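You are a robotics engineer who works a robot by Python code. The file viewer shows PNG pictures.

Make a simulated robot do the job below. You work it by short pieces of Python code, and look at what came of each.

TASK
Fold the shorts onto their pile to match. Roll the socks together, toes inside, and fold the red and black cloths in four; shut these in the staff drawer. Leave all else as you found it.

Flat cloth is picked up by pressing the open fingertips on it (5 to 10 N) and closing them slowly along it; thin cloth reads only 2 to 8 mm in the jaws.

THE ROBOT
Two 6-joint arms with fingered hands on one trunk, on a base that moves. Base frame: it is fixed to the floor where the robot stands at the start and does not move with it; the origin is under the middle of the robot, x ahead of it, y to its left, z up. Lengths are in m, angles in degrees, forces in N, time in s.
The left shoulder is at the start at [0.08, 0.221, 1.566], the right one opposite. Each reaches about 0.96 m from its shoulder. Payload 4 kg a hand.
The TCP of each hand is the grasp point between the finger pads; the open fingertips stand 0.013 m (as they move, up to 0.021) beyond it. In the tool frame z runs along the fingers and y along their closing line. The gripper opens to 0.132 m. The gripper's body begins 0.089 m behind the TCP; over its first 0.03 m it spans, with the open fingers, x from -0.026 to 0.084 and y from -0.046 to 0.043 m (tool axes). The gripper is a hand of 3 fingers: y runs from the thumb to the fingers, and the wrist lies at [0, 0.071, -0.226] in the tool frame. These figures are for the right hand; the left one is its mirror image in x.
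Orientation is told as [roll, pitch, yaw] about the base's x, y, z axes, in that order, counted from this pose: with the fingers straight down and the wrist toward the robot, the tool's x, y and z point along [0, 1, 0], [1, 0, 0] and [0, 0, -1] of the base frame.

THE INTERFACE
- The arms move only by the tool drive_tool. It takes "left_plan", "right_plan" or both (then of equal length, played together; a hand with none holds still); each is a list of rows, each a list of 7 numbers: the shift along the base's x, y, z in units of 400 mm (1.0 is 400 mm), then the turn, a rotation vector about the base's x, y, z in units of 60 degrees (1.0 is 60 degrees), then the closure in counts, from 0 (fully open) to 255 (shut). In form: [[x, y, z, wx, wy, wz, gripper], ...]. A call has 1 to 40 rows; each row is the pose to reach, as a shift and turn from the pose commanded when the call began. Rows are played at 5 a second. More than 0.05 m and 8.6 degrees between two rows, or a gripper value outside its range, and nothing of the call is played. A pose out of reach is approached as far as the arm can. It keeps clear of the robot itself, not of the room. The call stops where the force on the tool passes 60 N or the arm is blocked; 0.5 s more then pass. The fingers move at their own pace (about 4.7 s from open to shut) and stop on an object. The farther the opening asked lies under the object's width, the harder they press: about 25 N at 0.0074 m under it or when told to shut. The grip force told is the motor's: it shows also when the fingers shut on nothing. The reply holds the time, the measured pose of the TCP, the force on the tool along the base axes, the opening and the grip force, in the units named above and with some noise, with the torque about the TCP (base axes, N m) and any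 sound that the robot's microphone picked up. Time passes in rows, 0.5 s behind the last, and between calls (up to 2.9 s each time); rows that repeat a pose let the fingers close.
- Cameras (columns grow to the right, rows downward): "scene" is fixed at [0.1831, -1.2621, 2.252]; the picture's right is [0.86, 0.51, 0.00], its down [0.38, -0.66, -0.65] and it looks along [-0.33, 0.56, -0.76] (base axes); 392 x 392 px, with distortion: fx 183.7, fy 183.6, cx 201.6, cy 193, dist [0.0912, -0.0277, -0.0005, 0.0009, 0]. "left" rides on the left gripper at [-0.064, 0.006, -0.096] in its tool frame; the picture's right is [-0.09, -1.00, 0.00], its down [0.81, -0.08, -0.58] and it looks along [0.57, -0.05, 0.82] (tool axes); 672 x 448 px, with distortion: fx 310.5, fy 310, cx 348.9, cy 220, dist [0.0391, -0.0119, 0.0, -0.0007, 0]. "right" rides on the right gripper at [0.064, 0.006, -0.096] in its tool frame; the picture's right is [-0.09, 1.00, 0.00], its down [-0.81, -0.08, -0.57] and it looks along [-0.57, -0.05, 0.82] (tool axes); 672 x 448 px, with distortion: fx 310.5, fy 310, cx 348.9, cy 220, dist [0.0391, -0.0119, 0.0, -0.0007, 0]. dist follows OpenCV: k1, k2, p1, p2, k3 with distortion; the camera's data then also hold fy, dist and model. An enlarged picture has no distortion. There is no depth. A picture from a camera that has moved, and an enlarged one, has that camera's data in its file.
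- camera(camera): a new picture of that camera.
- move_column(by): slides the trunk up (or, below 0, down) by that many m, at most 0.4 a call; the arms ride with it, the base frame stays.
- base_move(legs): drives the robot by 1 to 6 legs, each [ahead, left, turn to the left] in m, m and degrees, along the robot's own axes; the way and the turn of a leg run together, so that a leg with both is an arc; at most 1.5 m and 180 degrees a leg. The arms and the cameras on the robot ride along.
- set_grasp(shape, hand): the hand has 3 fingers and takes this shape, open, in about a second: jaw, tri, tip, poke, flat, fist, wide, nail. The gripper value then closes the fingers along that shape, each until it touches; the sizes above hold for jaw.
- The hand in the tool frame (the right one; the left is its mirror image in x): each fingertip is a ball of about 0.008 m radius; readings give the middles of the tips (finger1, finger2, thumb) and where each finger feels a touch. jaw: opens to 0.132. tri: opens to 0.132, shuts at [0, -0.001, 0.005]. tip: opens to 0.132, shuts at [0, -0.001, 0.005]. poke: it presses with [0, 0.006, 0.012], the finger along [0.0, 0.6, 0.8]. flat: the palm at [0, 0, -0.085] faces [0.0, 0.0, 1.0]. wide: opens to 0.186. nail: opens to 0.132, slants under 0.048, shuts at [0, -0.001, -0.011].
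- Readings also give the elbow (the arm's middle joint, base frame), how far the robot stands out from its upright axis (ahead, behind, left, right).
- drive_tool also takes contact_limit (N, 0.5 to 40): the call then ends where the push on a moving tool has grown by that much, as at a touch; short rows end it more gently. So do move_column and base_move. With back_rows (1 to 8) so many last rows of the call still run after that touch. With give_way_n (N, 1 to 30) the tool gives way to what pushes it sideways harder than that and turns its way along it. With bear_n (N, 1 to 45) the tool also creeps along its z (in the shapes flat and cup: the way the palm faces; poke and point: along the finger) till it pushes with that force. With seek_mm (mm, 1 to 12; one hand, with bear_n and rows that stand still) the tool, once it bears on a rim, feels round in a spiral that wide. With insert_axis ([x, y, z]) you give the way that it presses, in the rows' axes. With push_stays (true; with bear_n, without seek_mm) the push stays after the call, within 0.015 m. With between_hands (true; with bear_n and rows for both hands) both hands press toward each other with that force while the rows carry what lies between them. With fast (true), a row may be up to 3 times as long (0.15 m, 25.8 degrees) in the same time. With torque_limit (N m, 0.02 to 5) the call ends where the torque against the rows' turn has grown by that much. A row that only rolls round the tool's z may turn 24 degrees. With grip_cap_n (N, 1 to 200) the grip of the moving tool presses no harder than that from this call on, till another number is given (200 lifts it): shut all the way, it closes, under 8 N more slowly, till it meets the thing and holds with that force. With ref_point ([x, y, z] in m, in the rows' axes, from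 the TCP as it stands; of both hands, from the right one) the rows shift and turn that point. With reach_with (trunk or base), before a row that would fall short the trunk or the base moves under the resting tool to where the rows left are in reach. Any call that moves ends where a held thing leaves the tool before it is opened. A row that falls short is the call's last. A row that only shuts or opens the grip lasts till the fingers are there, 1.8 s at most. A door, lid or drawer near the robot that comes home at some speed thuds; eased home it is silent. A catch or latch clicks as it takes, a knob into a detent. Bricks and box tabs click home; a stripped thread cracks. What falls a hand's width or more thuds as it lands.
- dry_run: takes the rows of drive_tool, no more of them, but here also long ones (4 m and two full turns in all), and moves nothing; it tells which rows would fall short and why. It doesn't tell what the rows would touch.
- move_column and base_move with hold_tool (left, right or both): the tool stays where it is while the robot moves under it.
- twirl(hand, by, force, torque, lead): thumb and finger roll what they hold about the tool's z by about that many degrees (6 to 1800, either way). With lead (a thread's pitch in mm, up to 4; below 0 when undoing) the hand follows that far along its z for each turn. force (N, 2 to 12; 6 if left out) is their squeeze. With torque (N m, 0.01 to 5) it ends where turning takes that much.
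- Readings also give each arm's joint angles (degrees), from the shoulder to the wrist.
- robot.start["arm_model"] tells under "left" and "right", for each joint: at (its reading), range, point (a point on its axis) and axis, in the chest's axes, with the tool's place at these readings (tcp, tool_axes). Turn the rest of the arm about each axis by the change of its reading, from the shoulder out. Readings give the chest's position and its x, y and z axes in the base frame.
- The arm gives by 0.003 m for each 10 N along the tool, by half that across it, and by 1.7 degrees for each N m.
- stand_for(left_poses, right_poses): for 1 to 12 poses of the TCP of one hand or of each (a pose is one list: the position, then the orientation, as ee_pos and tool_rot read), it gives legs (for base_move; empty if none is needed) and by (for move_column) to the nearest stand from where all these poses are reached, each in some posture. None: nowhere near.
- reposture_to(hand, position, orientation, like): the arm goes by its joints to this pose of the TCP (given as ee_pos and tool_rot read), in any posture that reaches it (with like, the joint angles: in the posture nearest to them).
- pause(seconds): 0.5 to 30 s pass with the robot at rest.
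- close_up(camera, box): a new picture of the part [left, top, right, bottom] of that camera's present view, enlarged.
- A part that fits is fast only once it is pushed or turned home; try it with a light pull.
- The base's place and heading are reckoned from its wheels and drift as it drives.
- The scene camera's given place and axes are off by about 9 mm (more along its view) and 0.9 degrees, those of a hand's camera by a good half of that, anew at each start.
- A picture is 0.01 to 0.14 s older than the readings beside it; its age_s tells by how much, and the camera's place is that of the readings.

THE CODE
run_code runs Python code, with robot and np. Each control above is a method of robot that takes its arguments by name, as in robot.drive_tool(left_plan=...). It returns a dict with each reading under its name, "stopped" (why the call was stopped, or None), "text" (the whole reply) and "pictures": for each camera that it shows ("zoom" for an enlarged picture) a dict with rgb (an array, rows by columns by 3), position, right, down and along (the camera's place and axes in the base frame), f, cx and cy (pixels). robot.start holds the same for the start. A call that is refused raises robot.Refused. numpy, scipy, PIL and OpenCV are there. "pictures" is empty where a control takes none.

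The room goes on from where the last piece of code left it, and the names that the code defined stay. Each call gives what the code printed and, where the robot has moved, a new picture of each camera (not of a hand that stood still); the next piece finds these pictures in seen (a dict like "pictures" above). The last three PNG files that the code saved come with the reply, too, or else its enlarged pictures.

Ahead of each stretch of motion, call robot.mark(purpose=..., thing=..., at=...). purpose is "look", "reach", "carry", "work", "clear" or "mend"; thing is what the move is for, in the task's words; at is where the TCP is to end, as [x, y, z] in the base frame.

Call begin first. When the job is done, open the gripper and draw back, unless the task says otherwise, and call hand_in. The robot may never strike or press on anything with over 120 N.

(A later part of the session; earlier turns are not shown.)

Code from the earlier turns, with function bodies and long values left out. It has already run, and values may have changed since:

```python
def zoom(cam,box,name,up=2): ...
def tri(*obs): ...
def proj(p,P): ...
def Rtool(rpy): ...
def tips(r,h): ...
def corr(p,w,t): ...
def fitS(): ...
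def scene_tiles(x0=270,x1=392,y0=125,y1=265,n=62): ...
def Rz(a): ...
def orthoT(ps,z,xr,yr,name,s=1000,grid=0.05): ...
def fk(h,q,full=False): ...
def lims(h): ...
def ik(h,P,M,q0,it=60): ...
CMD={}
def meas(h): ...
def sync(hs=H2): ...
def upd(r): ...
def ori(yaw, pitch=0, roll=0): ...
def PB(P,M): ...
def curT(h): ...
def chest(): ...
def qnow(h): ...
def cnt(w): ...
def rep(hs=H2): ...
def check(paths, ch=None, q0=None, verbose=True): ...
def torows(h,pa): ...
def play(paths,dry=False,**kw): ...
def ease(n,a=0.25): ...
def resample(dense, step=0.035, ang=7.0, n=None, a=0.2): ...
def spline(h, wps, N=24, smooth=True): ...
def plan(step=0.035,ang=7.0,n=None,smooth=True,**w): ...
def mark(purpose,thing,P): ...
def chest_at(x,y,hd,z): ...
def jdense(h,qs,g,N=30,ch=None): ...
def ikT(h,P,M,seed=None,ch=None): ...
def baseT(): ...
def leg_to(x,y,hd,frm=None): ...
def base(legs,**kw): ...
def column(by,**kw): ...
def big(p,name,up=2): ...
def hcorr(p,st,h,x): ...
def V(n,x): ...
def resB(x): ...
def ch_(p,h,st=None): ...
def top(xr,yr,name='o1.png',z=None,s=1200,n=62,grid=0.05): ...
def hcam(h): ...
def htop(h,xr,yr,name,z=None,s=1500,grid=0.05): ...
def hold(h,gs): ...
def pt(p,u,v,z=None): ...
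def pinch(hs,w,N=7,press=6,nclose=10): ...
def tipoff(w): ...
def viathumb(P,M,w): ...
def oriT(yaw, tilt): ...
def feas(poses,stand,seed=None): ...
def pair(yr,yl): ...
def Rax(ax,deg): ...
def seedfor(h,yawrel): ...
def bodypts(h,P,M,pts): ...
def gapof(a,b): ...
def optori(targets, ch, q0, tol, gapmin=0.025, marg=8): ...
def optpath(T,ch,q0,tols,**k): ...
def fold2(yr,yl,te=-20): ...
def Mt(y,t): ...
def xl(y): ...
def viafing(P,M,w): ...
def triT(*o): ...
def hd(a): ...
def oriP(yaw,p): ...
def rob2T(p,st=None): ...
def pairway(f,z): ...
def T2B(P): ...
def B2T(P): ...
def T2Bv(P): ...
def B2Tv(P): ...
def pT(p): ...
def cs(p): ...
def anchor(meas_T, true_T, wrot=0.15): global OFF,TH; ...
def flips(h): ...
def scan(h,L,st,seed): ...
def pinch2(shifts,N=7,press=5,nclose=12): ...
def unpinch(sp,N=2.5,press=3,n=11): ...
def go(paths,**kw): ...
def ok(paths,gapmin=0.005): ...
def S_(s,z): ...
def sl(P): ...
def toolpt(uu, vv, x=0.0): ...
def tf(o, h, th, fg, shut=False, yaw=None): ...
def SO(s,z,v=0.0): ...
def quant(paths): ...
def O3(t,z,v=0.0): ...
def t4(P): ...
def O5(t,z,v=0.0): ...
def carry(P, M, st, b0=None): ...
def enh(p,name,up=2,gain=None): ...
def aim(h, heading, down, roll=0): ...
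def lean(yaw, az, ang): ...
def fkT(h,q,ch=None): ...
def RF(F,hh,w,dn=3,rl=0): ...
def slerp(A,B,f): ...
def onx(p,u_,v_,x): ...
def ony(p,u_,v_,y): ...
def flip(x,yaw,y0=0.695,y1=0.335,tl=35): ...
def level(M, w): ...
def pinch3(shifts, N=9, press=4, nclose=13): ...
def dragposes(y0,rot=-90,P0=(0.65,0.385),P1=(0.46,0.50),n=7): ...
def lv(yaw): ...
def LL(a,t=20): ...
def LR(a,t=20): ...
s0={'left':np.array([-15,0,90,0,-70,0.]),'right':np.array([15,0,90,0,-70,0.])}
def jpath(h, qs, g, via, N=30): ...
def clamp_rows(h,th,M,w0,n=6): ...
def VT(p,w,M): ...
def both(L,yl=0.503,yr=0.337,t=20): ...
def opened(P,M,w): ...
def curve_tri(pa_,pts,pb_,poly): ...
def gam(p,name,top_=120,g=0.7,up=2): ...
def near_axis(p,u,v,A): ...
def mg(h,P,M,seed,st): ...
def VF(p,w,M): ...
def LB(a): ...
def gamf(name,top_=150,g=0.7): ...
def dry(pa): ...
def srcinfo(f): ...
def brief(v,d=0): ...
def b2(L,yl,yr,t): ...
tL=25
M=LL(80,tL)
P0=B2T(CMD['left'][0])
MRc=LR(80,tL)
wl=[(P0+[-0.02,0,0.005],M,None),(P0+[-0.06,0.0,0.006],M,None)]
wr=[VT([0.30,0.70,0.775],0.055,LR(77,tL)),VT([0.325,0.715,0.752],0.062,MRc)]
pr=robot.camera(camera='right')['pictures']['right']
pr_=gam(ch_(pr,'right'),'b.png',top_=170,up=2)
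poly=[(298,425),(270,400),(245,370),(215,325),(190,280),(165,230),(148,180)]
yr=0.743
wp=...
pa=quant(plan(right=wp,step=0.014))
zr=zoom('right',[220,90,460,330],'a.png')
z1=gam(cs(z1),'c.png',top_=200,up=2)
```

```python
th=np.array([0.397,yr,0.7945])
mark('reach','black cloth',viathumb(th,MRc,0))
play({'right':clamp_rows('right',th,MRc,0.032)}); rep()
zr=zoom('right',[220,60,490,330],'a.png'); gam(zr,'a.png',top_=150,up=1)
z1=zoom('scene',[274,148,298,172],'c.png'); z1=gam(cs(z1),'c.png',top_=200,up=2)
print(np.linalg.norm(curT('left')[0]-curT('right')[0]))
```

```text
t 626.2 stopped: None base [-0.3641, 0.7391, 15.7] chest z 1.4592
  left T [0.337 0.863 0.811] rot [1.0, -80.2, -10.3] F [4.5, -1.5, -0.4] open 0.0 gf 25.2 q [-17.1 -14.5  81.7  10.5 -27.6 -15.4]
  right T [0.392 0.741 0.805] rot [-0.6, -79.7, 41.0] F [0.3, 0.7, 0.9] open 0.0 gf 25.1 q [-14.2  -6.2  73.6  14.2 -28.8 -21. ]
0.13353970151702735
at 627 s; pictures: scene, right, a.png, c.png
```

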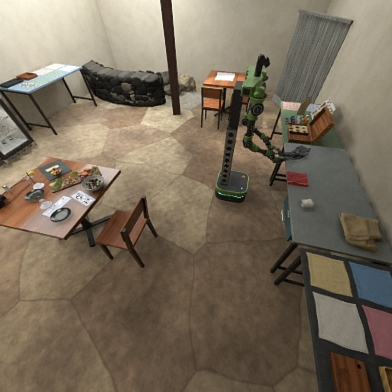

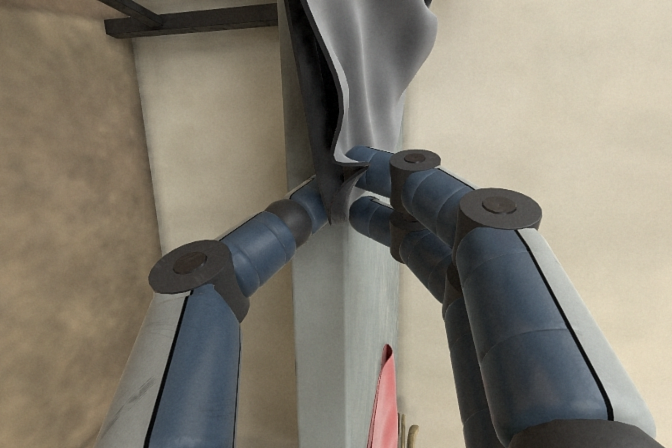

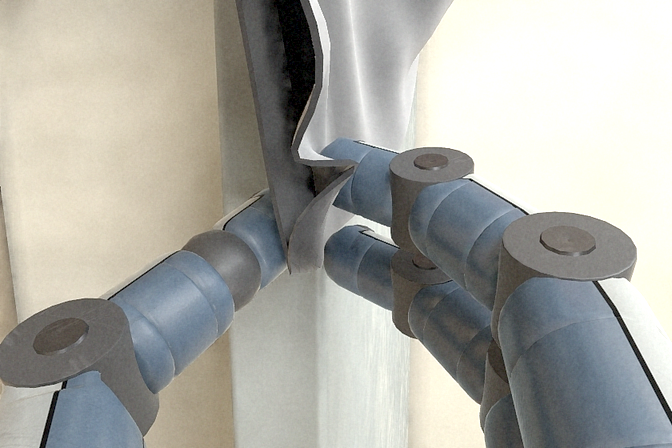

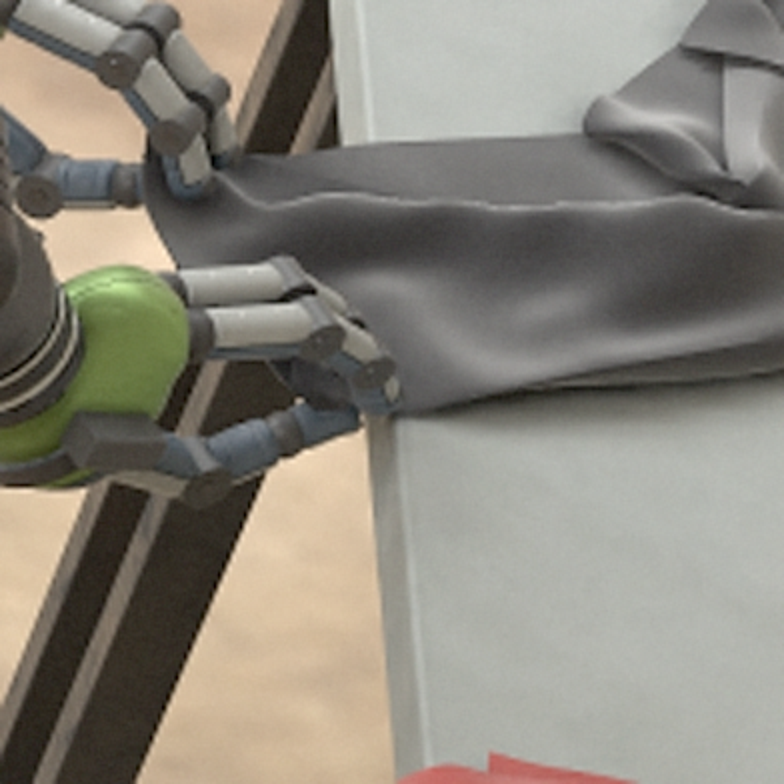

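```python
wl=[([0.355,0.866,0.87],LL(78,tL),None),([0.39,0.868,1.03],LL(78,tL),None),([0.405,0.868,1.19],LL(81,tL),None),([0.405,0.868,1.295],LL(86,tL),None)]
wr=[([0.388,0.741,0.868],LR(78,tL),None),([0.393,0.737,1.03],LR(78,tL),None),([0.405,0.736,1.19],LR(81,tL),None),([0.405,0.736,1.295],LR(86,tL),None)]
pa=plan(left=wl,right=wr,step=0.028); check(pa); d_=dry(pa); print(d_)
print([round(float(np.linalg.norm(a[0]-b[0])),3) for a,b in zip(pa['left'],pa['right'])])
if d_ and ok(pa):
    mark('work','black cloth',wl[-1][0]); go(pa); rep()
    robot.pause(seconds=1.0)
    z1=zoom('scene',[262,108,330,176],'c.png'); z1=gam(cs(z1),'c.png',top_=170,up=2)
```

```text
left n 22 maxerr 0.0000 bad [] margin [ 91.  51.   6. 152.   9. 155.] maxdq 5 wall 0.422 low 0.761 qend [ -12.   11.  141.   10. -106.   -7.]
right n 22 maxerr 0.0000 bad [] margin [ 93.  54.   6. 151.   9. 152.] maxdq 6 wall 0.422 low 0.756 qend [ -12.   11.  141.   10. -106.   -6.]
 arm gap 0.054
True
[0.132, 0.131, 0.13, 0.129, 0.129, 0.129, 0.13, 0.13, 0.131, 0.131, 0.131, 0.131, 0.132, 0.132, 0.132, 0.132, 0.132, 0.132, 0.132, 0.132, 0.132, 0.132]
at 628 s; pictures: scene
```

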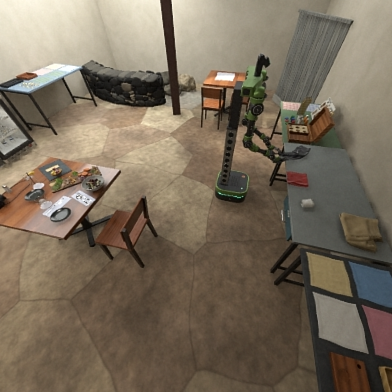

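```python
mark('work','black cloth',wl[-1][0]); go(pa); rep()
z1=zoom('scene',[262,108,330,176],'c.png'); z1=gam(cs(z1),'c.png',top_=170,up=2)
```

```text
t 633.7 stopped: None base [-0.3641, 0.7391, 15.7] chest z 1.4592
  left T [0.404 0.867 1.296] rot [1.6, -85.9, -11.3] F [4.4, -2.0, -0.4] open 0.0 gf 25.1 q [ -12.    10.4  142.3    9.8 -107.2   -6.5]
  right T [0.403 0.736 1.296] rot [0.1, -85.8, 40.3] F [0.4, 1.6, -0.6] open 0.0 gf 24.7 q [ -12.4   10.4  142.3    9.3 -107.3   -6. ]
at 634 s; pictures: scene, right, left, c.png
```

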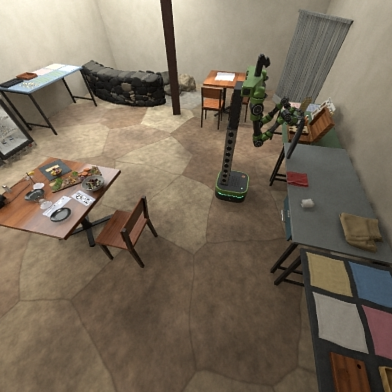

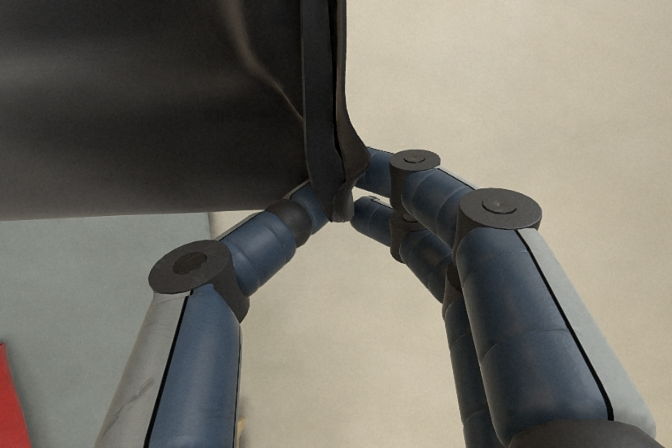

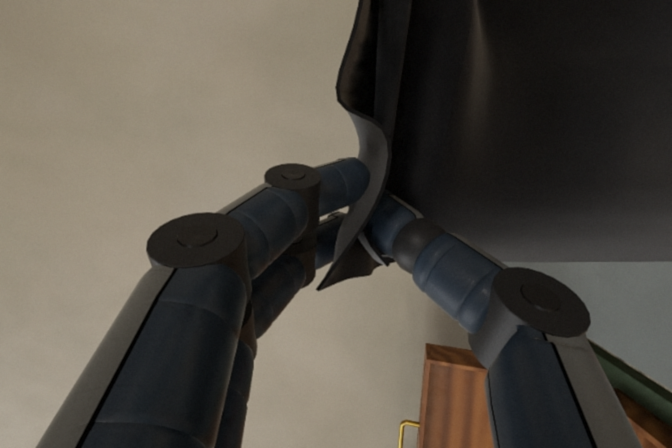

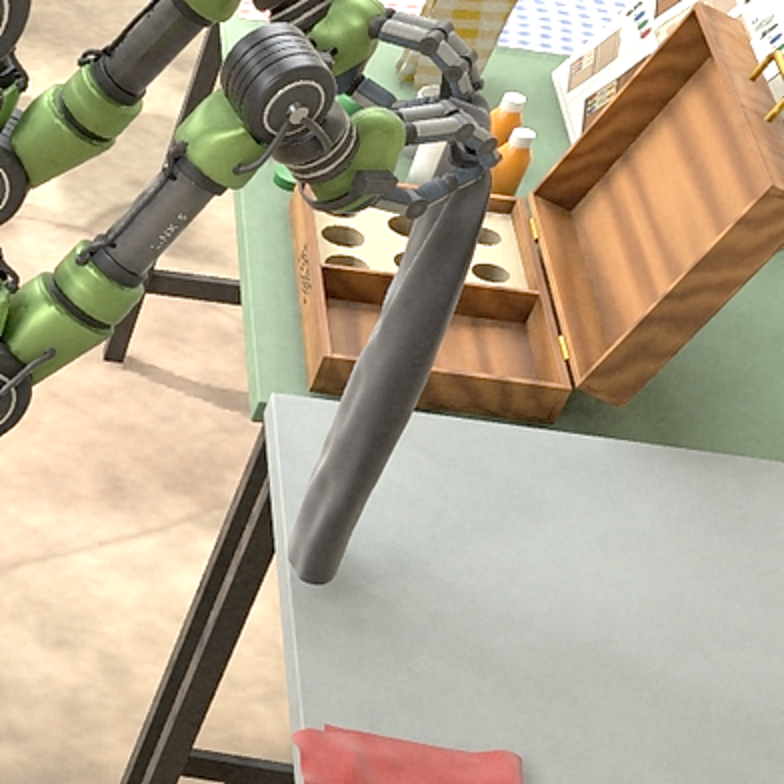

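```python
z2=zoom('scene',[282,140,304,162],'a.png'); z2=gam(cs(z2),'a.png',top_=130,up=2)
z3=zoom('scene',[288,120,310,142],'b.png'); z3=gam(cs(z3),'b.png',top_=130,up=2)
print(ony(z1,316,583,0.715),ony(z1,490,175,0.715),ony(z1,292,560,0.75),ony(z1,338,565,0.75))
```

```text
[0.423 0.715 0.849] [0.419 0.715 1.296] [0.402 0.75  0.848] [0.447 0.75  0.85 ]
at 637 s; pictures: a.png, b.png
```

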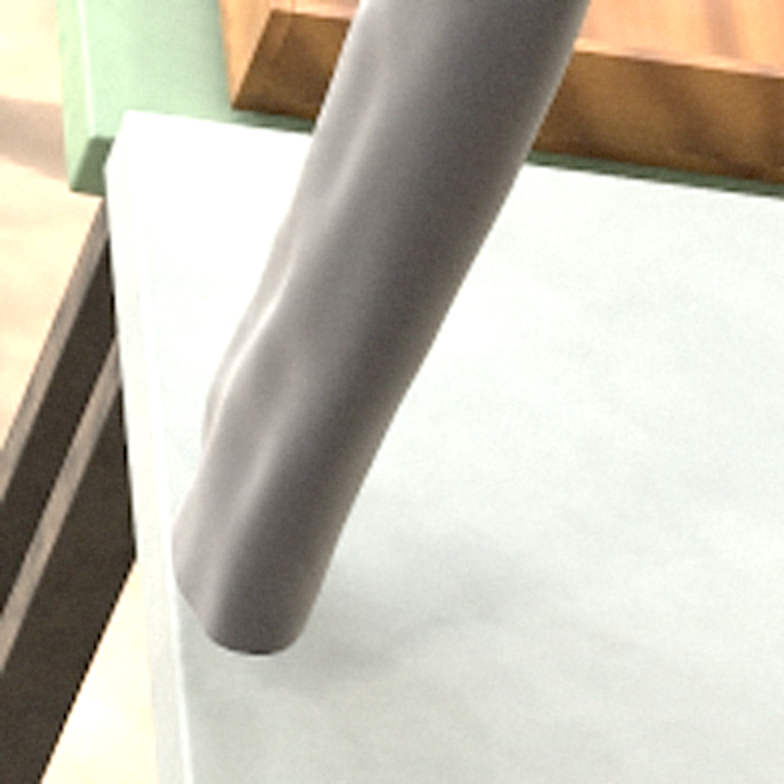

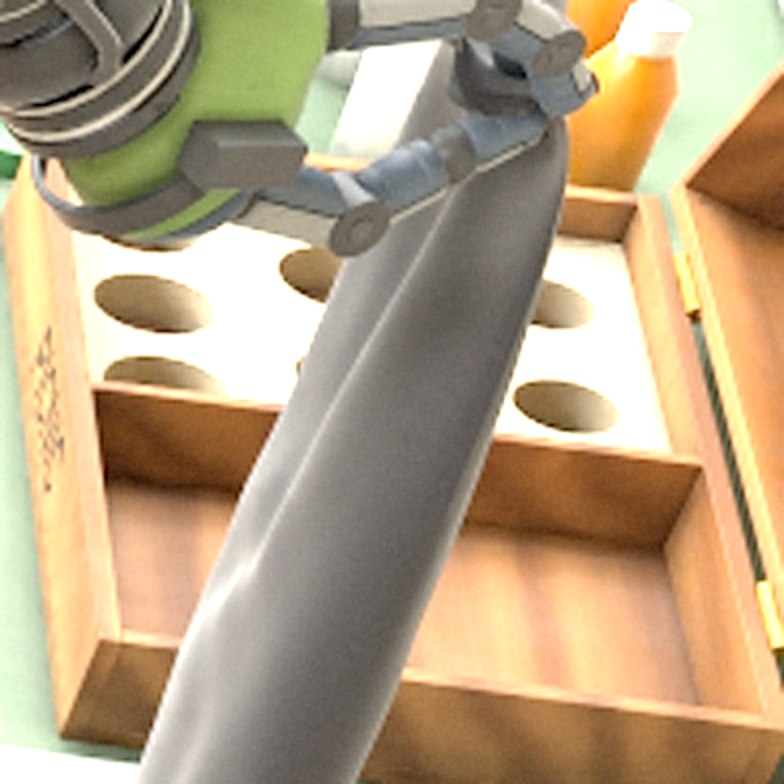

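```python
b=baseT(); 
for chz in (1.46,1.50,1.53):
  for bx in (b[0],):
    st=(bx,b[1],0,chz)
    for a in (70,78,86,92):
        Lq=[(0.365,1.28,a),(0.362,1.25,a),(0.362,1.22,a),(0.362,1.19,a),(0.362,1.16,a)]
        print(chz,a,[mg('left',[x,0.868,z],LL(a_,tL),s0['left'],st) for x,z,a_ in Lq])
st=(b[0],b[1],0,1.46)
for a in (45,55,65,75):
    print(a,[mg('left',[x,0.868,z],LL(a,tL),s0['left'],st) for x,z in [(0.66,1.02),(0.68,0.98),(0.70,0.98),(0.66,0.92),(0.64,0.88),(0.62,0.85)]])
```

```text
1.46 70 [(-99, array([ -14.,   17.,  146.,    7., -115.,   -4.])), (-99, array([ -15.,   11.,  144.,    6., -115.,   -5.])), (-99, array([ -15.,    6.,  142.,    6., -115.,   -6.])), (2, array([ -15.,    2.,  140.,    6., -112.,   -7.])), (8, array([ -15.,   -2.,  138.,    5., -106.,   -7.]))]
1.46 78 [(-99, array([ -14.,   10.,  146.,    8., -115.,   -5.])), (1, array([ -14.,    5.,  145.,    7., -112.,   -6.])), (3, array([ -14.,   -0.,  143.,    7., -105.,   -7.])), (6, array([-14.,  -4., 141.,   7., -99.,  -7.])), (9, array([-14.,  -8., 138.,   7., -93.,  -8.]))]
1.46 86 [(0, array([ -13.,    3.,  147.,    9., -105.,   -6.])), (1, array([-14.,  -2., 145.,   8., -98.,  -7.])), (4, array([-14.,  -6., 143.,   8., -91.,  -8.])), (7, array([-14., -10., 140.,   8., -85.,  -9.])), (10, array([-14., -13., 137.,   8., -79., -10.]))]
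1.46 92 [(0, array([-13.,  -2., 147.,   9., -94.,  -7.])), (2, array([-13.,  -7., 145.,   9., -87.,  -8.])), (5, array([-13., -10., 142.,   9., -80.,  -9.])), (8, array([-13., -13., 138.,  10., -74., -10.])), (12, array([-13., -16., 135.,  10., -68., -11.]))]
1.5 70 [(-99, array([ -15.,   10.,  143.,    6., -115.,   -6.])), (-99, array([ -15.,    5.,  141.,    6., -115.,   -6.])), (4, array([ -15.,    1.,  139.,    5., -110.,   -7.])), (10, array([ -15.,   -3.,  137.,    5., -104.,   -7.])), (13, array([-15.,  -6., 134.,   5., -98.,  -8.]))]
1.5 78 [(3, array([ -14.,    3.,  144.,    7., -110.,   -6.])), (4, array([ -14.,   -2.,  142.,    7., -103.,   -7.])), (7, array([-14.,  -5., 140.,   7., -97.,  -8.])), (10, array([-14.,  -9., 137.,   7., -91.,  -8.])), (13, array([-14., -11., 134.,   7., -85.,  -9.]))]
1.5 86 [(2, array([-13.,  -3., 144.,   8., -96.,  -7.])), (5, array([-14.,  -8., 142.,   8., -89.,  -8.])), (8, array([-14., -11., 139.,   8., -83.,  -9.])), (11, array([-14., -14., 136.,   8., -77., -10.])), (15, array([-14., -16., 132.,   9., -71., -11.]))]
1.5 92 [(3, array([-13.,  -7., 143.,   9., -85.,  -8.])), (6, array([-13., -11., 141.,   9., -78.,  -9.])), (9, array([-13., -14., 137.,  10., -72., -10.])), (13, array([-13., -17., 134.,  10., -66., -11.])), (17, array([-13., -18., 130.,  11., -61., -12.]))]
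1.53 70 [(-99, array([ -15.,    5.,  141.,    6., -115.,   -6.])), (4, array([ -15.,    1.,  139.,    5., -110.,   -7.])), (10, array([ -15.,   -3.,  137.,    5., -104.,   -7.])), (13, array([-15.,  -6., 134.,   5., -98.,  -8.])), (16, array([-15.,  -9., 131.,   5., -92.,  -9.]))]
1.53 78 [(5, array([ -14.,   -1.,  142.,    7., -103.,   -7.])), (7, array([-14.,  -5., 140.,   7., -97.,  -8.])), (10, array([-14.,  -9., 137.,   7., -91.,  -8.])), (13, array([-14., -11., 134.,   7., -85.,  -9.])), (17, array([-14., -13., 130.,   7., -79., -10.]))]
1.53 86 [(5, array([-13.,  -7., 141.,   8., -89.,  -8.])), (8, array([-14., -11., 139.,   8., -83.,  -9.])), (11, array([-14., -14., 136.,   8., -77., -10.])), (15, array([-14., -16., 132.,   9., -71., -11.])), (19, array([-14., -17., 128.,   9., -66., -12.]))]
1.53 92 [(6, array([-13., -11., 140.,  10., -78.,  -9.])), (9, array([-13., -14., 137.,  10., -72., -10.])), (13, array([-13., -17., 134.,  10., -66., -11.])), (17, array([-13., -18., 130.,  11., -61., -12.])), (21, array([-13., -19., 125.,  11., -55., -14.]))]
45 [(25, array([ -9.,  51.,  41.,   1., -87., -16.])), (-99, array([ -9.,  58.,  21.,   1., -74., -16.])), (-99, array([ -9.,  58.,  22.,   1., -74., -16.])), (-99, array([ -9.,  53.,  22.,   1., -69., -16.])), (-99, array([-10.,  59.,   2.,   2., -56., -16.])), (-99, array([-10.,  52.,  10.,   1., -57., -16.]))]
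55 [(33, array([ -9.,  43.,  53.,   4., -81., -17.])), (17, array([ -8.,  50.,  33.,   5., -68., -18.])), (-99, array([ -8.,  56.,  21.,   5., -63., -18.])), (6, array([ -9.,  50.,  21.,   5., -57., -19.])), (-99, array([ -9.,  51.,  12.,   5., -49., -19.])), (-99, array([ -9.,  49.,  10.,   6., -45., -19.]))]
65 [(42, array([ -8.,  36.,  60.,   8., -72., -18.])), (27, array([ -8.,  42.,  43.,   8., -61., -20.])), (14, array([ -7.,  49.,  29.,   9., -55., -21.])), (18, array([ -8.,  41.,  34.,   9., -51., -22.])), (12, array([ -8.,  41.,  28.,  10., -45., -23.])), (9, array([ -8.,  39.,  24.,  11., -40., -24.]))]
75 [(47, array([ -7.,  32.,  62.,  12., -61., -21.])), (30, array([ -7.,  37.,  46.,  14., -50., -24.])), (19, array([ -7.,  44.,  34.,  15., -45., -26.])), (19, array([ -7.,  37.,  35.,  16., -40., -27.])), (11, array([ -7.,  38.,  26.,  19., -32., -31.])), (2, array([ -8.,  39.,  18.,  24., -25., -36.]))]
at 637 s; pictures: none, as the robot has not moved
```

```python
W=both([(0.374,1.277,87),(0.364,1.235,86),(0.366,1.19,84),(0.45,1.155,79),(0.56,1.09,73)],0.868,0.736,tL)
pa=plan(left=W['left'],right=W['right'],step=0.016); check(pa); d_=dry(pa); print(d_)
assert d_
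mark('work','black cloth',W['left'][-1][0]); go(pa); rep()
z1=zoom('scene',[278,124,326,172],'c.png'); z1=gam(cs(z1),'c.png',top_=170,up=2)
```

```text
left n 26 maxerr 0.0001 bad [] margin [ 94.  58.   1. 154.   9. 157.] maxdq 3 wall 0.576 low 1.018 qend [ -9.  18.  97.   9. -83. -15.]
right n 26 maxerr 0.0001 bad [] margin [ 93.  58.   1. 155.   9. 157.] maxdq 3 wall 0.576 low 1.017 qend [ -9.  18.  97.   9. -83. -15.]
 arm gap 0.054
True
t 645.7 stopped: None base [-0.3641, 0.7391, 15.7] chest z 1.4592
  left T [0.559 0.867 1.091] rot [0.4, -73.4, -10.0] F [4.4, -3.5, 0.1] open 0.0 gf 25.1 q [ -8.8  17.   98.5   8.8 -83.  -14.8]
  right T [0.558 0.736 1.092] rot [0.8, -73.1, 39.9] F [0.2, 3.1, 0.3] open 0.0 gf 25.4 q [ -8.8  17.1  98.7   9.  -83.7 -14.6]
at 646 s; pictures: scene, right, left, c.png
```

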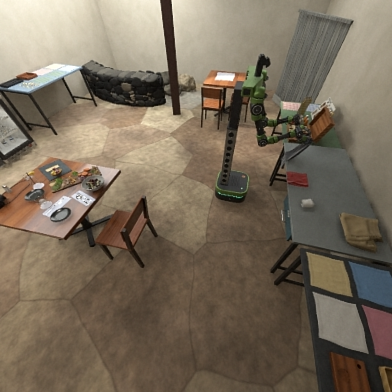

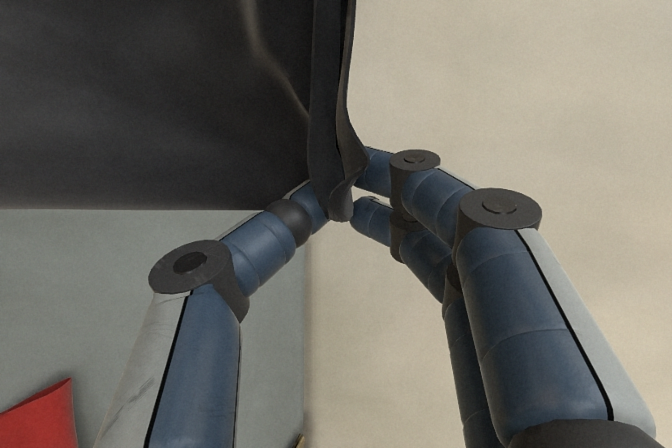

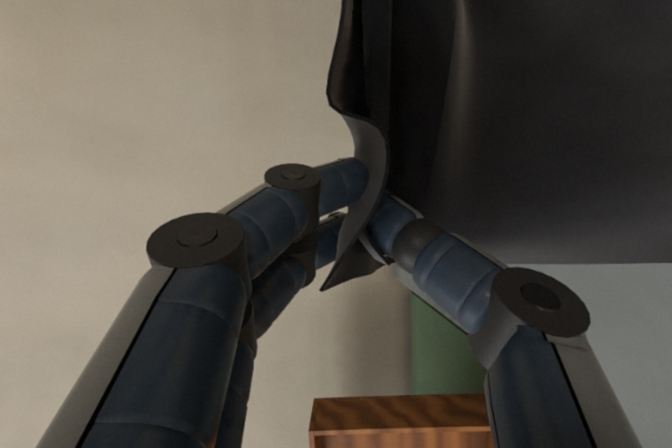

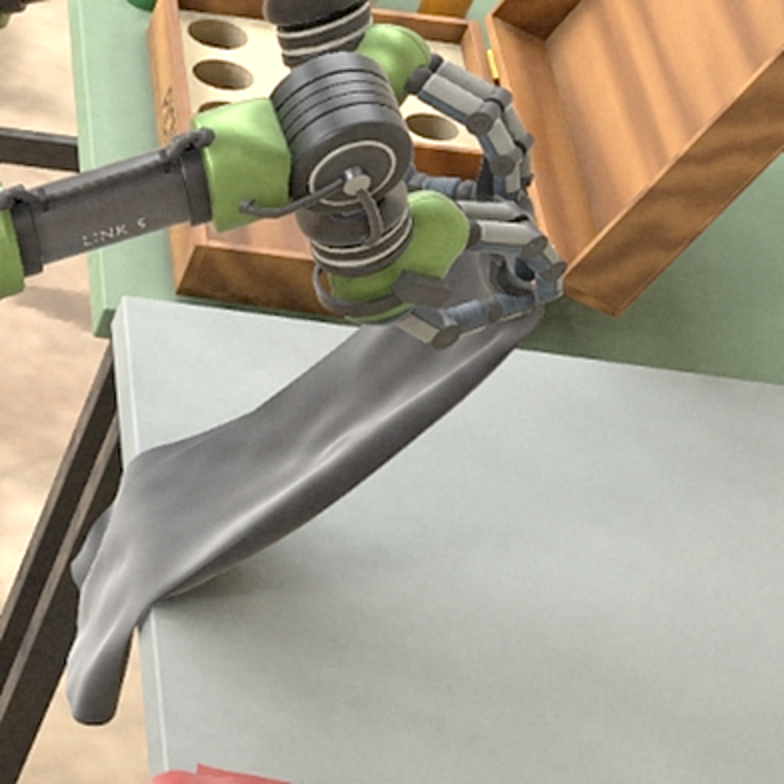

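```python
print(ony(z1,92,722,0.72),ony(z1,150,603,0.725))
W=both([(0.615,1.02,71),(0.672,0.965,69)],0.868,0.736,tL)
pa=plan(left=W['left'],right=W['right'],step=0.016); check(pa); d_=dry(pa); print(d_)
assert d_
mark('work','black cloth',W['left'][-1][0]); go(pa); rep()
z1=zoom('scene',[278,128,326,176],'c.png'); z1=gam(cs(z1),'c.png',top_=170,up=2)
```

```text
[0.408 0.72  0.691] [0.414 0.725 0.804]
left n 13 maxerr 0.0000 bad [] margin [ 98.  84.  44. 154.  33. 151.] maxdq 6 wall 0.688 low 0.919 qend [ -7.  38.  46.  10. -56. -21.]
right n 13 maxerr 0.0000 bad [] margin [ 98.  84.  44. 154.  33. 151.] maxdq 6 wall 0.688 low 0.919 qend [ -8.  38.  46.  10. -56. -21.]
 arm gap 0.052
True
t 651.9 stopped: None base [-0.3641, 0.7391, 15.7] chest z 1.4592
  left T [0.671 0.867 0.966] rot [0.4, -69.4, -10.0] F [3.7, -4.1, -0.2] open 0.0 gf 25.3 q [ -7.5  36.4  48.9  10.  -57.2 -21. ]
  right T [0.671 0.736 0.966] rot [0.7, -69.3, 40.0] F [-0.1, 3.0, 0.0] open 0.0 gf 24.6 q [ -7.4  36.4  48.9  10.4 -57.5 -21.2]
at 652 s; pictures: scene, right, left, c.png
```

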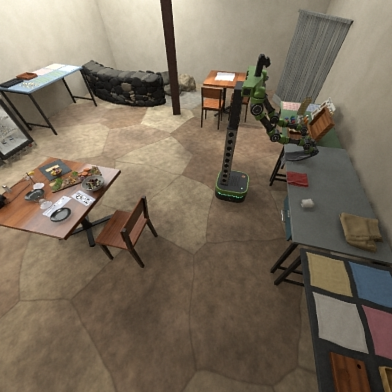

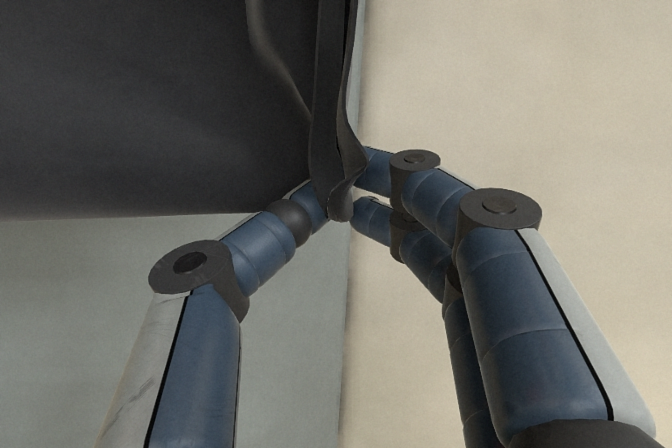

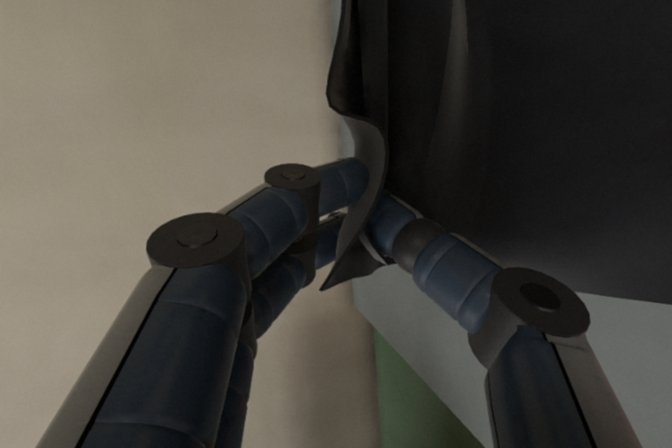

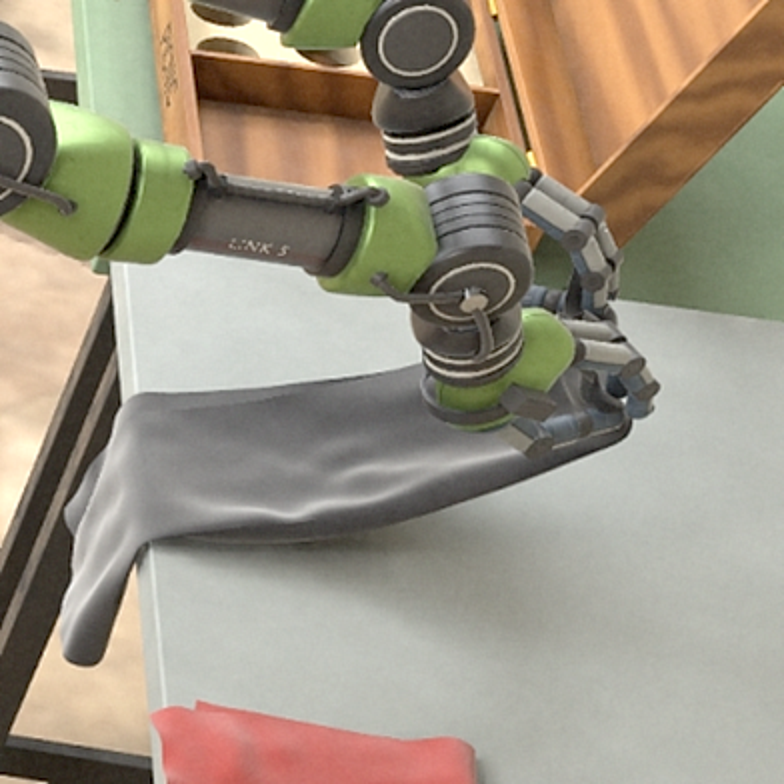

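```python
b=baseT()
mark('work','black cloth',[0.722,0.868,0.965])
base([leg_to(b[0]+0.05,b[1],b[2])]); rep()
z1=zoom('scene',[278,128,326,176],'c.png'); z1=gam(cs(z1),'c.png',top_=170,up=2)
z2=zoom('scene',[276,148,300,172],'b.png'); z2=gam(cs(z2),'b.png',top_=170,up=2)
```

```text
base T [-0.119  0.801 -0.238] None
t 653.9 stopped: None base [-0.3182, 0.7508, 15.2] chest z 1.4592
  left T [0.72  0.867 0.967] rot [0.5, -69.4, -10.1] F [3.8, -3.6, 0.4] open 0.0 gf 25.0 q [ -7.5  36.5  48.7  10.  -57.1 -21.1]
  right T [0.719 0.736 0.966] rot [0.7, -68.9, 39.9] F [0.2, 3.1, -0.3] open 0.0 gf 25.1 q [ -7.4  36.6  48.7  10.2 -57.9 -21. ]
at 654 s; pictures: scene, right, left, c.png, b.png
```

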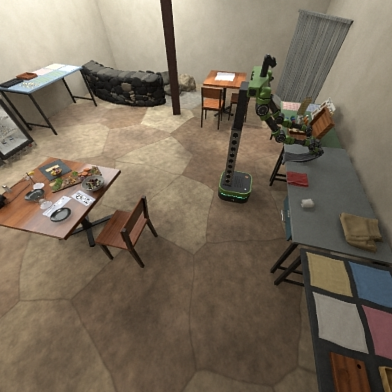

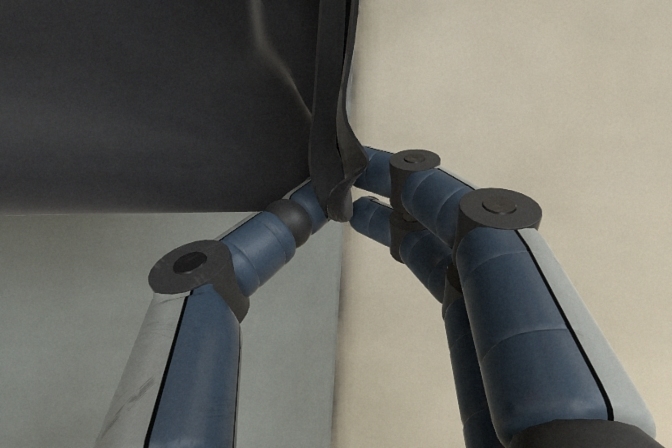

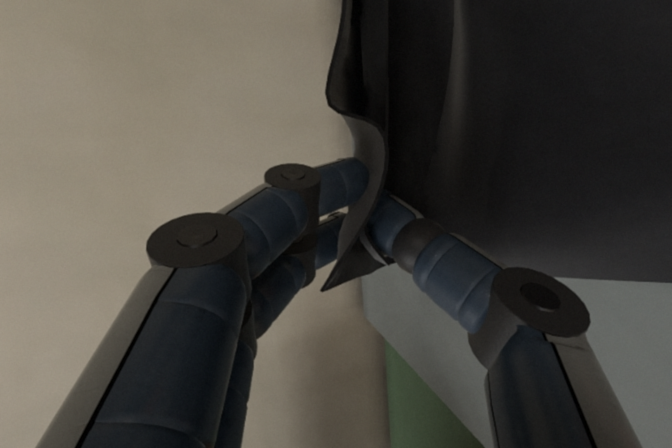

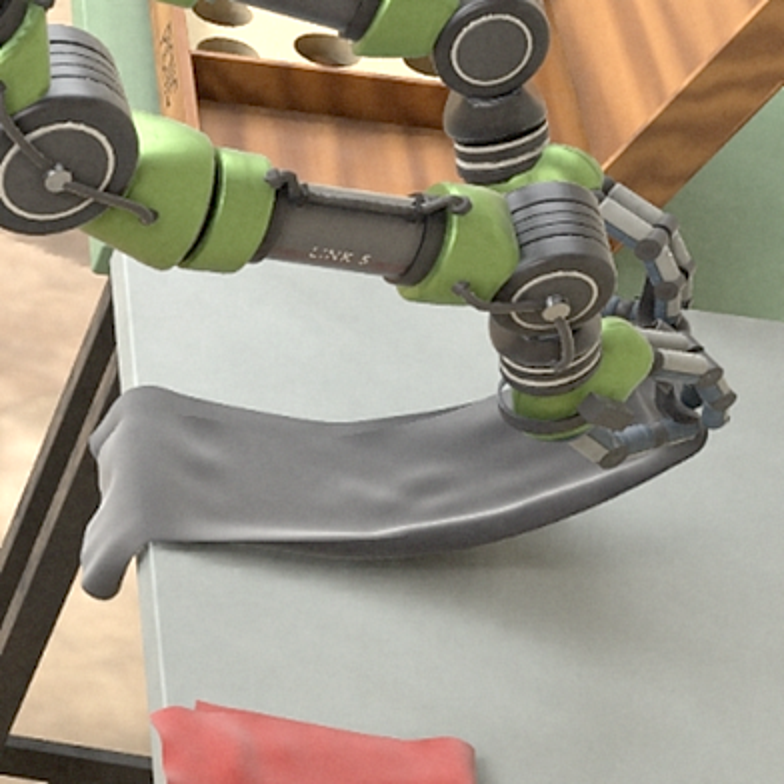

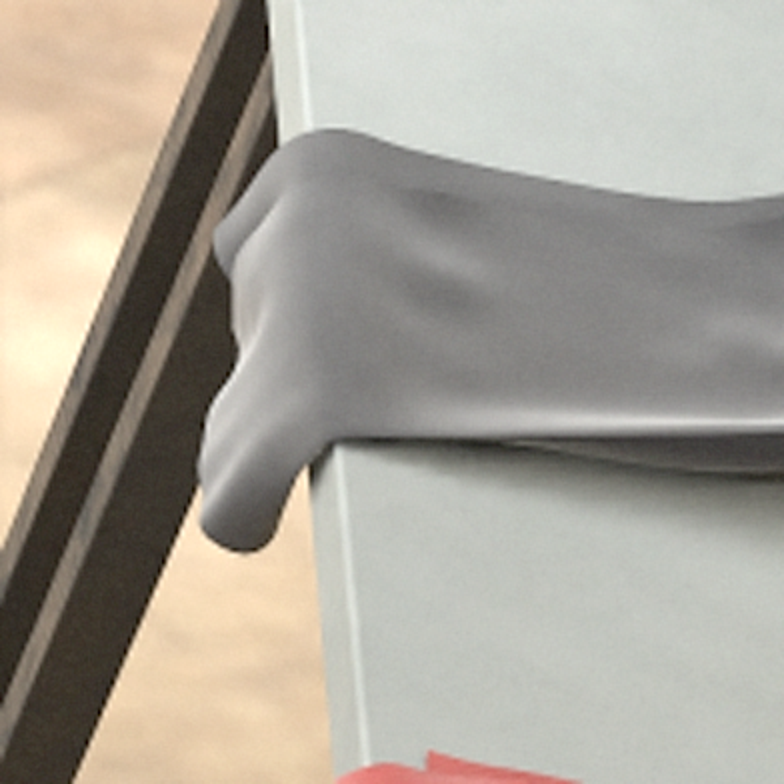

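```python
print(ony(z2,243,552,0.722),ony(z2,214,240,0.885),ony(z2,335,438,0.724))
W=both([(0.746,0.962,69)],0.8665,0.7375,tL)
pa=plan(left=W['left'],right=W['right'],step=0.008); check(pa); d_=dry(pa); print(d_)
assert d_
mark('work','black cloth',W['left'][-1][0]); go(pa); rep()
z1=zoom('scene',[278,128,326,176],'c.png'); z1=gam(cs(z1),'c.png',top_=170,up=2)
z2=zoom('scene',[276,148,300,172],'b.png'); z2=gam(cs(z2),'b.png',top_=170,up=2)
```

```text
[0.4   0.722 0.746] [0.388 0.885 0.77 ] [0.415 0.724 0.802]
left n 5 maxerr 0.0000 bad [] margin [100.  77.  27. 152.  59. 148.] maxdq 4 wall 0.762 low 0.916 qend [ -7.  47.  29.  12. -49. -24.]
right n 5 maxerr 0.0000 bad [] margin [100.  77.  27. 153.  59. 149.] maxdq 4 wall 0.762 low 0.916 qend [ -7.  47.  29.  11. -49. -23.]
 arm gap 0.049
True
t 659.7 stopped: None base [-0.3181, 0.7508, 15.2] chest z 1.4592
  left T [0.745 0.866 0.962] rot [-0.4, -69.0, -9.2] F [3.4, -2.3, -0.2] open 0.0 gf 24.6 q [ -7.2  44.4  33.9  11.2 -50.8 -22.9]
  right T [0.745 0.738 0.961] rot [0.7, -68.9, 40.0] F [0.9, 1.3, 0.3] open 0.0 gf 25.3 q [ -7.3  44.5  33.7  11.3 -50.8 -22.9]
at 660 s; pictures: scene, right, left, c.png, b.png
```

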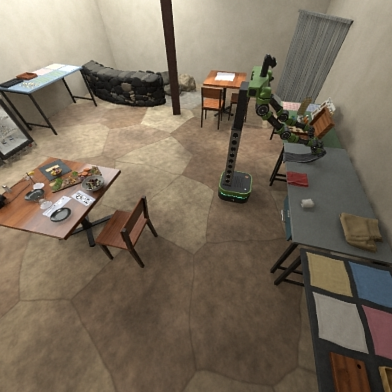

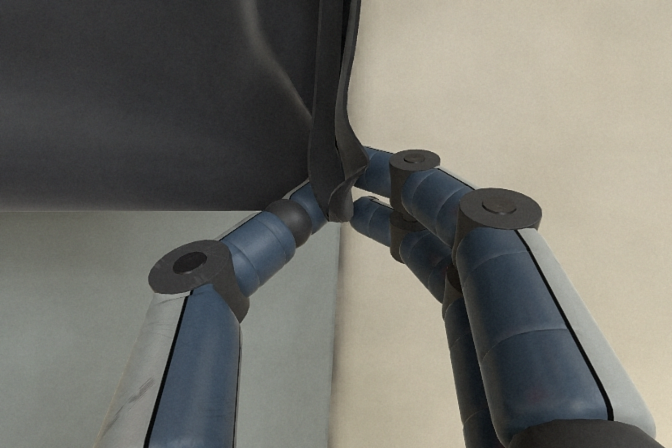

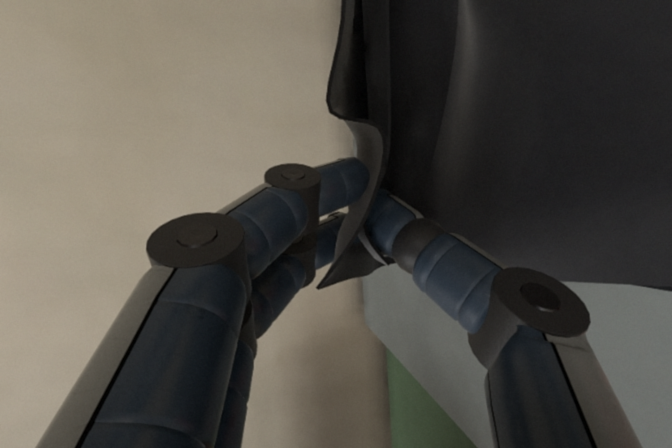

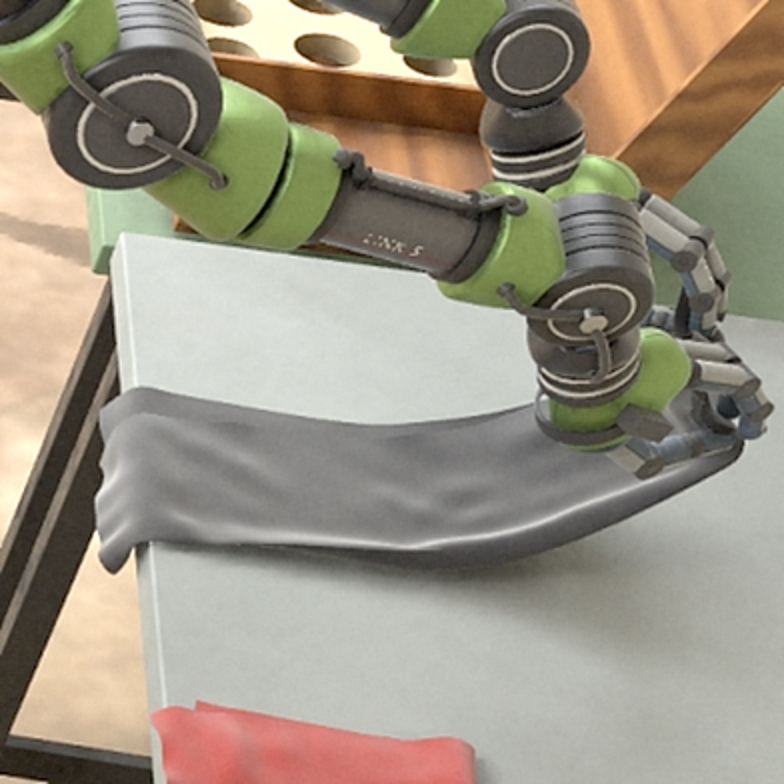

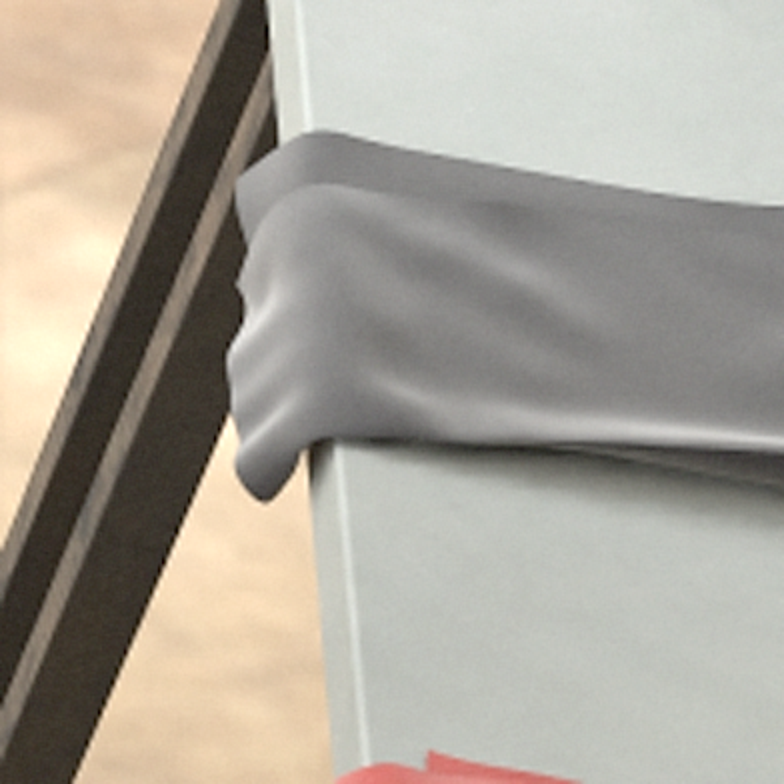

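```python
top((0.35,0.75),(0.66,0.98),'a.png',s=2000); gamf('a.png')
z3=zoom('scene',[280,149,296,165],'b.png'); z3=gam(cs(z3),'b.png',top_=110,up=2)
print(pt(z2,320,130,0.803),pt(z2,320,185,0.808),pt(z2,335,438,0.803),ony(z2,263,500,0.722),ony(z2,237,180,0.895))
```

```text
[0.419 0.921 0.803] [0.415 0.876 0.808] [0.415 0.723 0.803] [0.399 0.722 0.771] [0.39  0.895 0.792]
at 664 s; pictures: a.png, b.png
```

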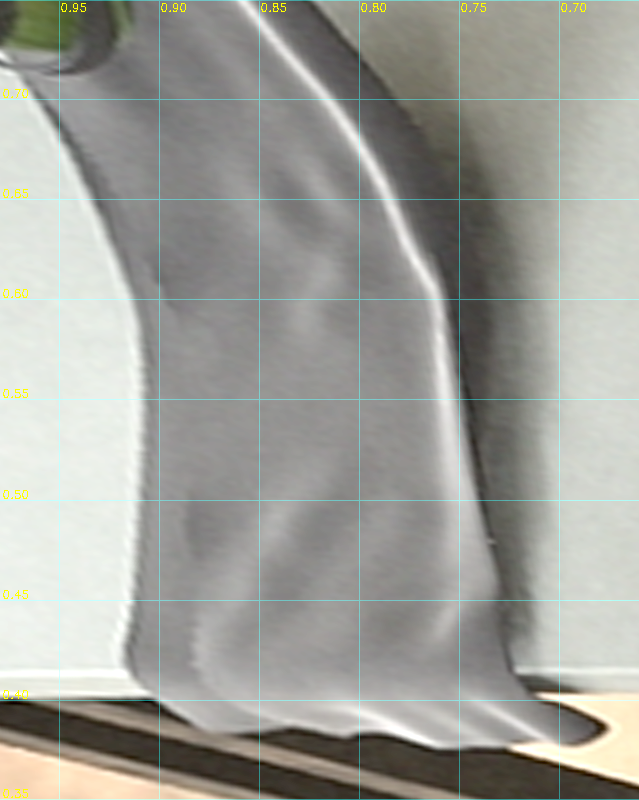

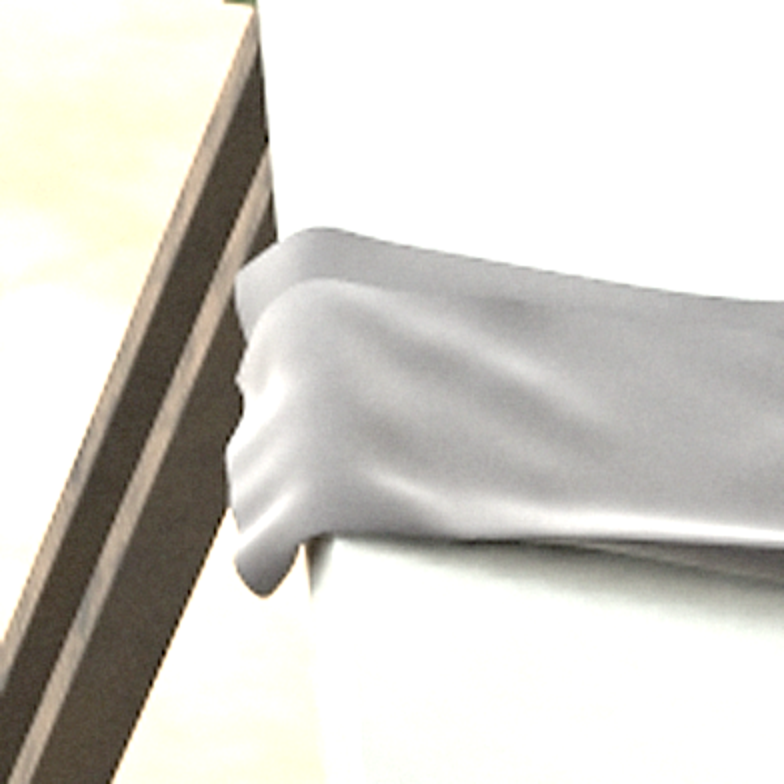

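```python
def campix(h,P,M,X):
    s=-1 if h=='left' else 1
    c=np.array(P)+M@np.array([s*0.064,0.006,-0.096])
    r=M@np.array([-0.09,s*1.0,0]); d=M@np.array([-s*0.81,-0.08,-0.575]); a=M@np.array([-s*0.57,-0.05,0.82])
    v=np.array(X)-c
    return (round(349+310*(v@r)/(v@a)),round(220+310*(v@d)/(v@a)))
for x,z,a in [(0.50,0.845,55),(0.48,0.85,50),(0.46,0.85,50),(0.46,0.86,45),(0.44,0.85,55)]:
    print(x,z,a,[campix('left',[x,0.8665,z],LL(a,tL),X) for X in ([0.395,0.875,0.79],[0.395,0.915,0.79],[0.42,0.875,0.805],[0.42,0.915,0.805],[0.45,0.9,0.805])],
      [campix('right',[x,0.7375,z],LR(a,tL),X) for X in ([0.395,0.72,0.79],[0.42,0.72,0.805])])
W=both([(0.70,0.955,67),(0.65,0.905,62),(0.585,0.864,56),(0.47,0.848,50)],0.8665,0.7375,tL)
pa=plan(left=W['left'],right=W['right'],step=0.016); check(pa); d_=dry(pa); print(d_)
```

```text
0.5 0.845 55 [(900, 241), (851, 409), (688, 240), (672, 382), (549, 295)] [(-189, 283), (14, 276)]
0.48 0.85 50 [(715, 203), (699, 327), (586, 212), (584, 322), (495, 264)] [(-13, 234), (113, 239)]
0.46 0.85 50 [(620, 200), (615, 306), (518, 207), (523, 304), (452, 255)] [(79, 226), (179, 230)]
0.46 0.86 45 [(611, 180), (608, 277), (522, 192), (527, 280), (458, 240)] [(88, 204), (175, 213)]
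0.44 0.85 55 [(560, 206), (560, 305), (473, 210), (479, 299), (423, 252)] [(138, 230), (224, 231)]
left n 24 maxerr 0.0001 bad [] margin [ 93.  70.  33. 153.  35. 149.] maxdq 5 wall 0.757 low 0.822 qend [-14.   4.  86.   2. -80. -11.]
right n 24 maxerr 0.0001 bad [] margin [ 92.  70.  33. 153.  35. 150.] maxdq 5 wall 0.757 low 0.822 qend [-15.   4.  86.   2. -80. -10.]
 arm gap 0.034
True
at 667 s; pictures: scene
```

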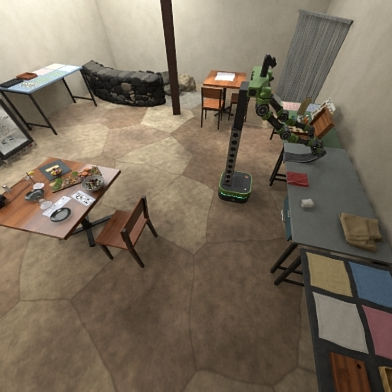

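```python
W=both([(0.70,0.955,67),(0.65,0.905,62),(0.585,0.864,56),(0.465,0.849,50)],0.8665,0.7375,tL)
pa=plan(left=W['left'],right=W['right'],step=0.016)
mark('work','black cloth',W['left'][-1][0]); go(pa); rep()
pl=robot.camera(camera='left')['pictures']['left']; pl_=gam(ch_(pl,'left'),'a.png',top_=130,up=2)
pr=robot.camera(camera='right')['pictures']['right']; pr_=gam(ch_(pr,'right'),'b.png',top_=150,up=2)
z1=zoom('scene',[278,140,314,176],'c.png'); z1=gam(cs(z1),'c.png',top_=170,up=2)
```

```text
t 672.1 stopped: None base [-0.3181, 0.7508, 15.2] chest z 1.4592
  left T [0.463 0.866 0.85 ] rot [-0.1, -50.4, -9.4] F [3.7, -4.1, 0.2] open 0.0 gf 25.3 q [-14.8   2.5  87.7   1.8 -79.9 -10.3]
  right T [0.463 0.738 0.849] rot [0.2, -50.0, 40.3] F [0.7, 2.8, -0.1] open 0.0 gf 25.5 q [-15.    2.7  87.4   1.9 -80.1 -10.1]
at 674 s; pictures: scene, right, left, a.png, b.png, c.png
```

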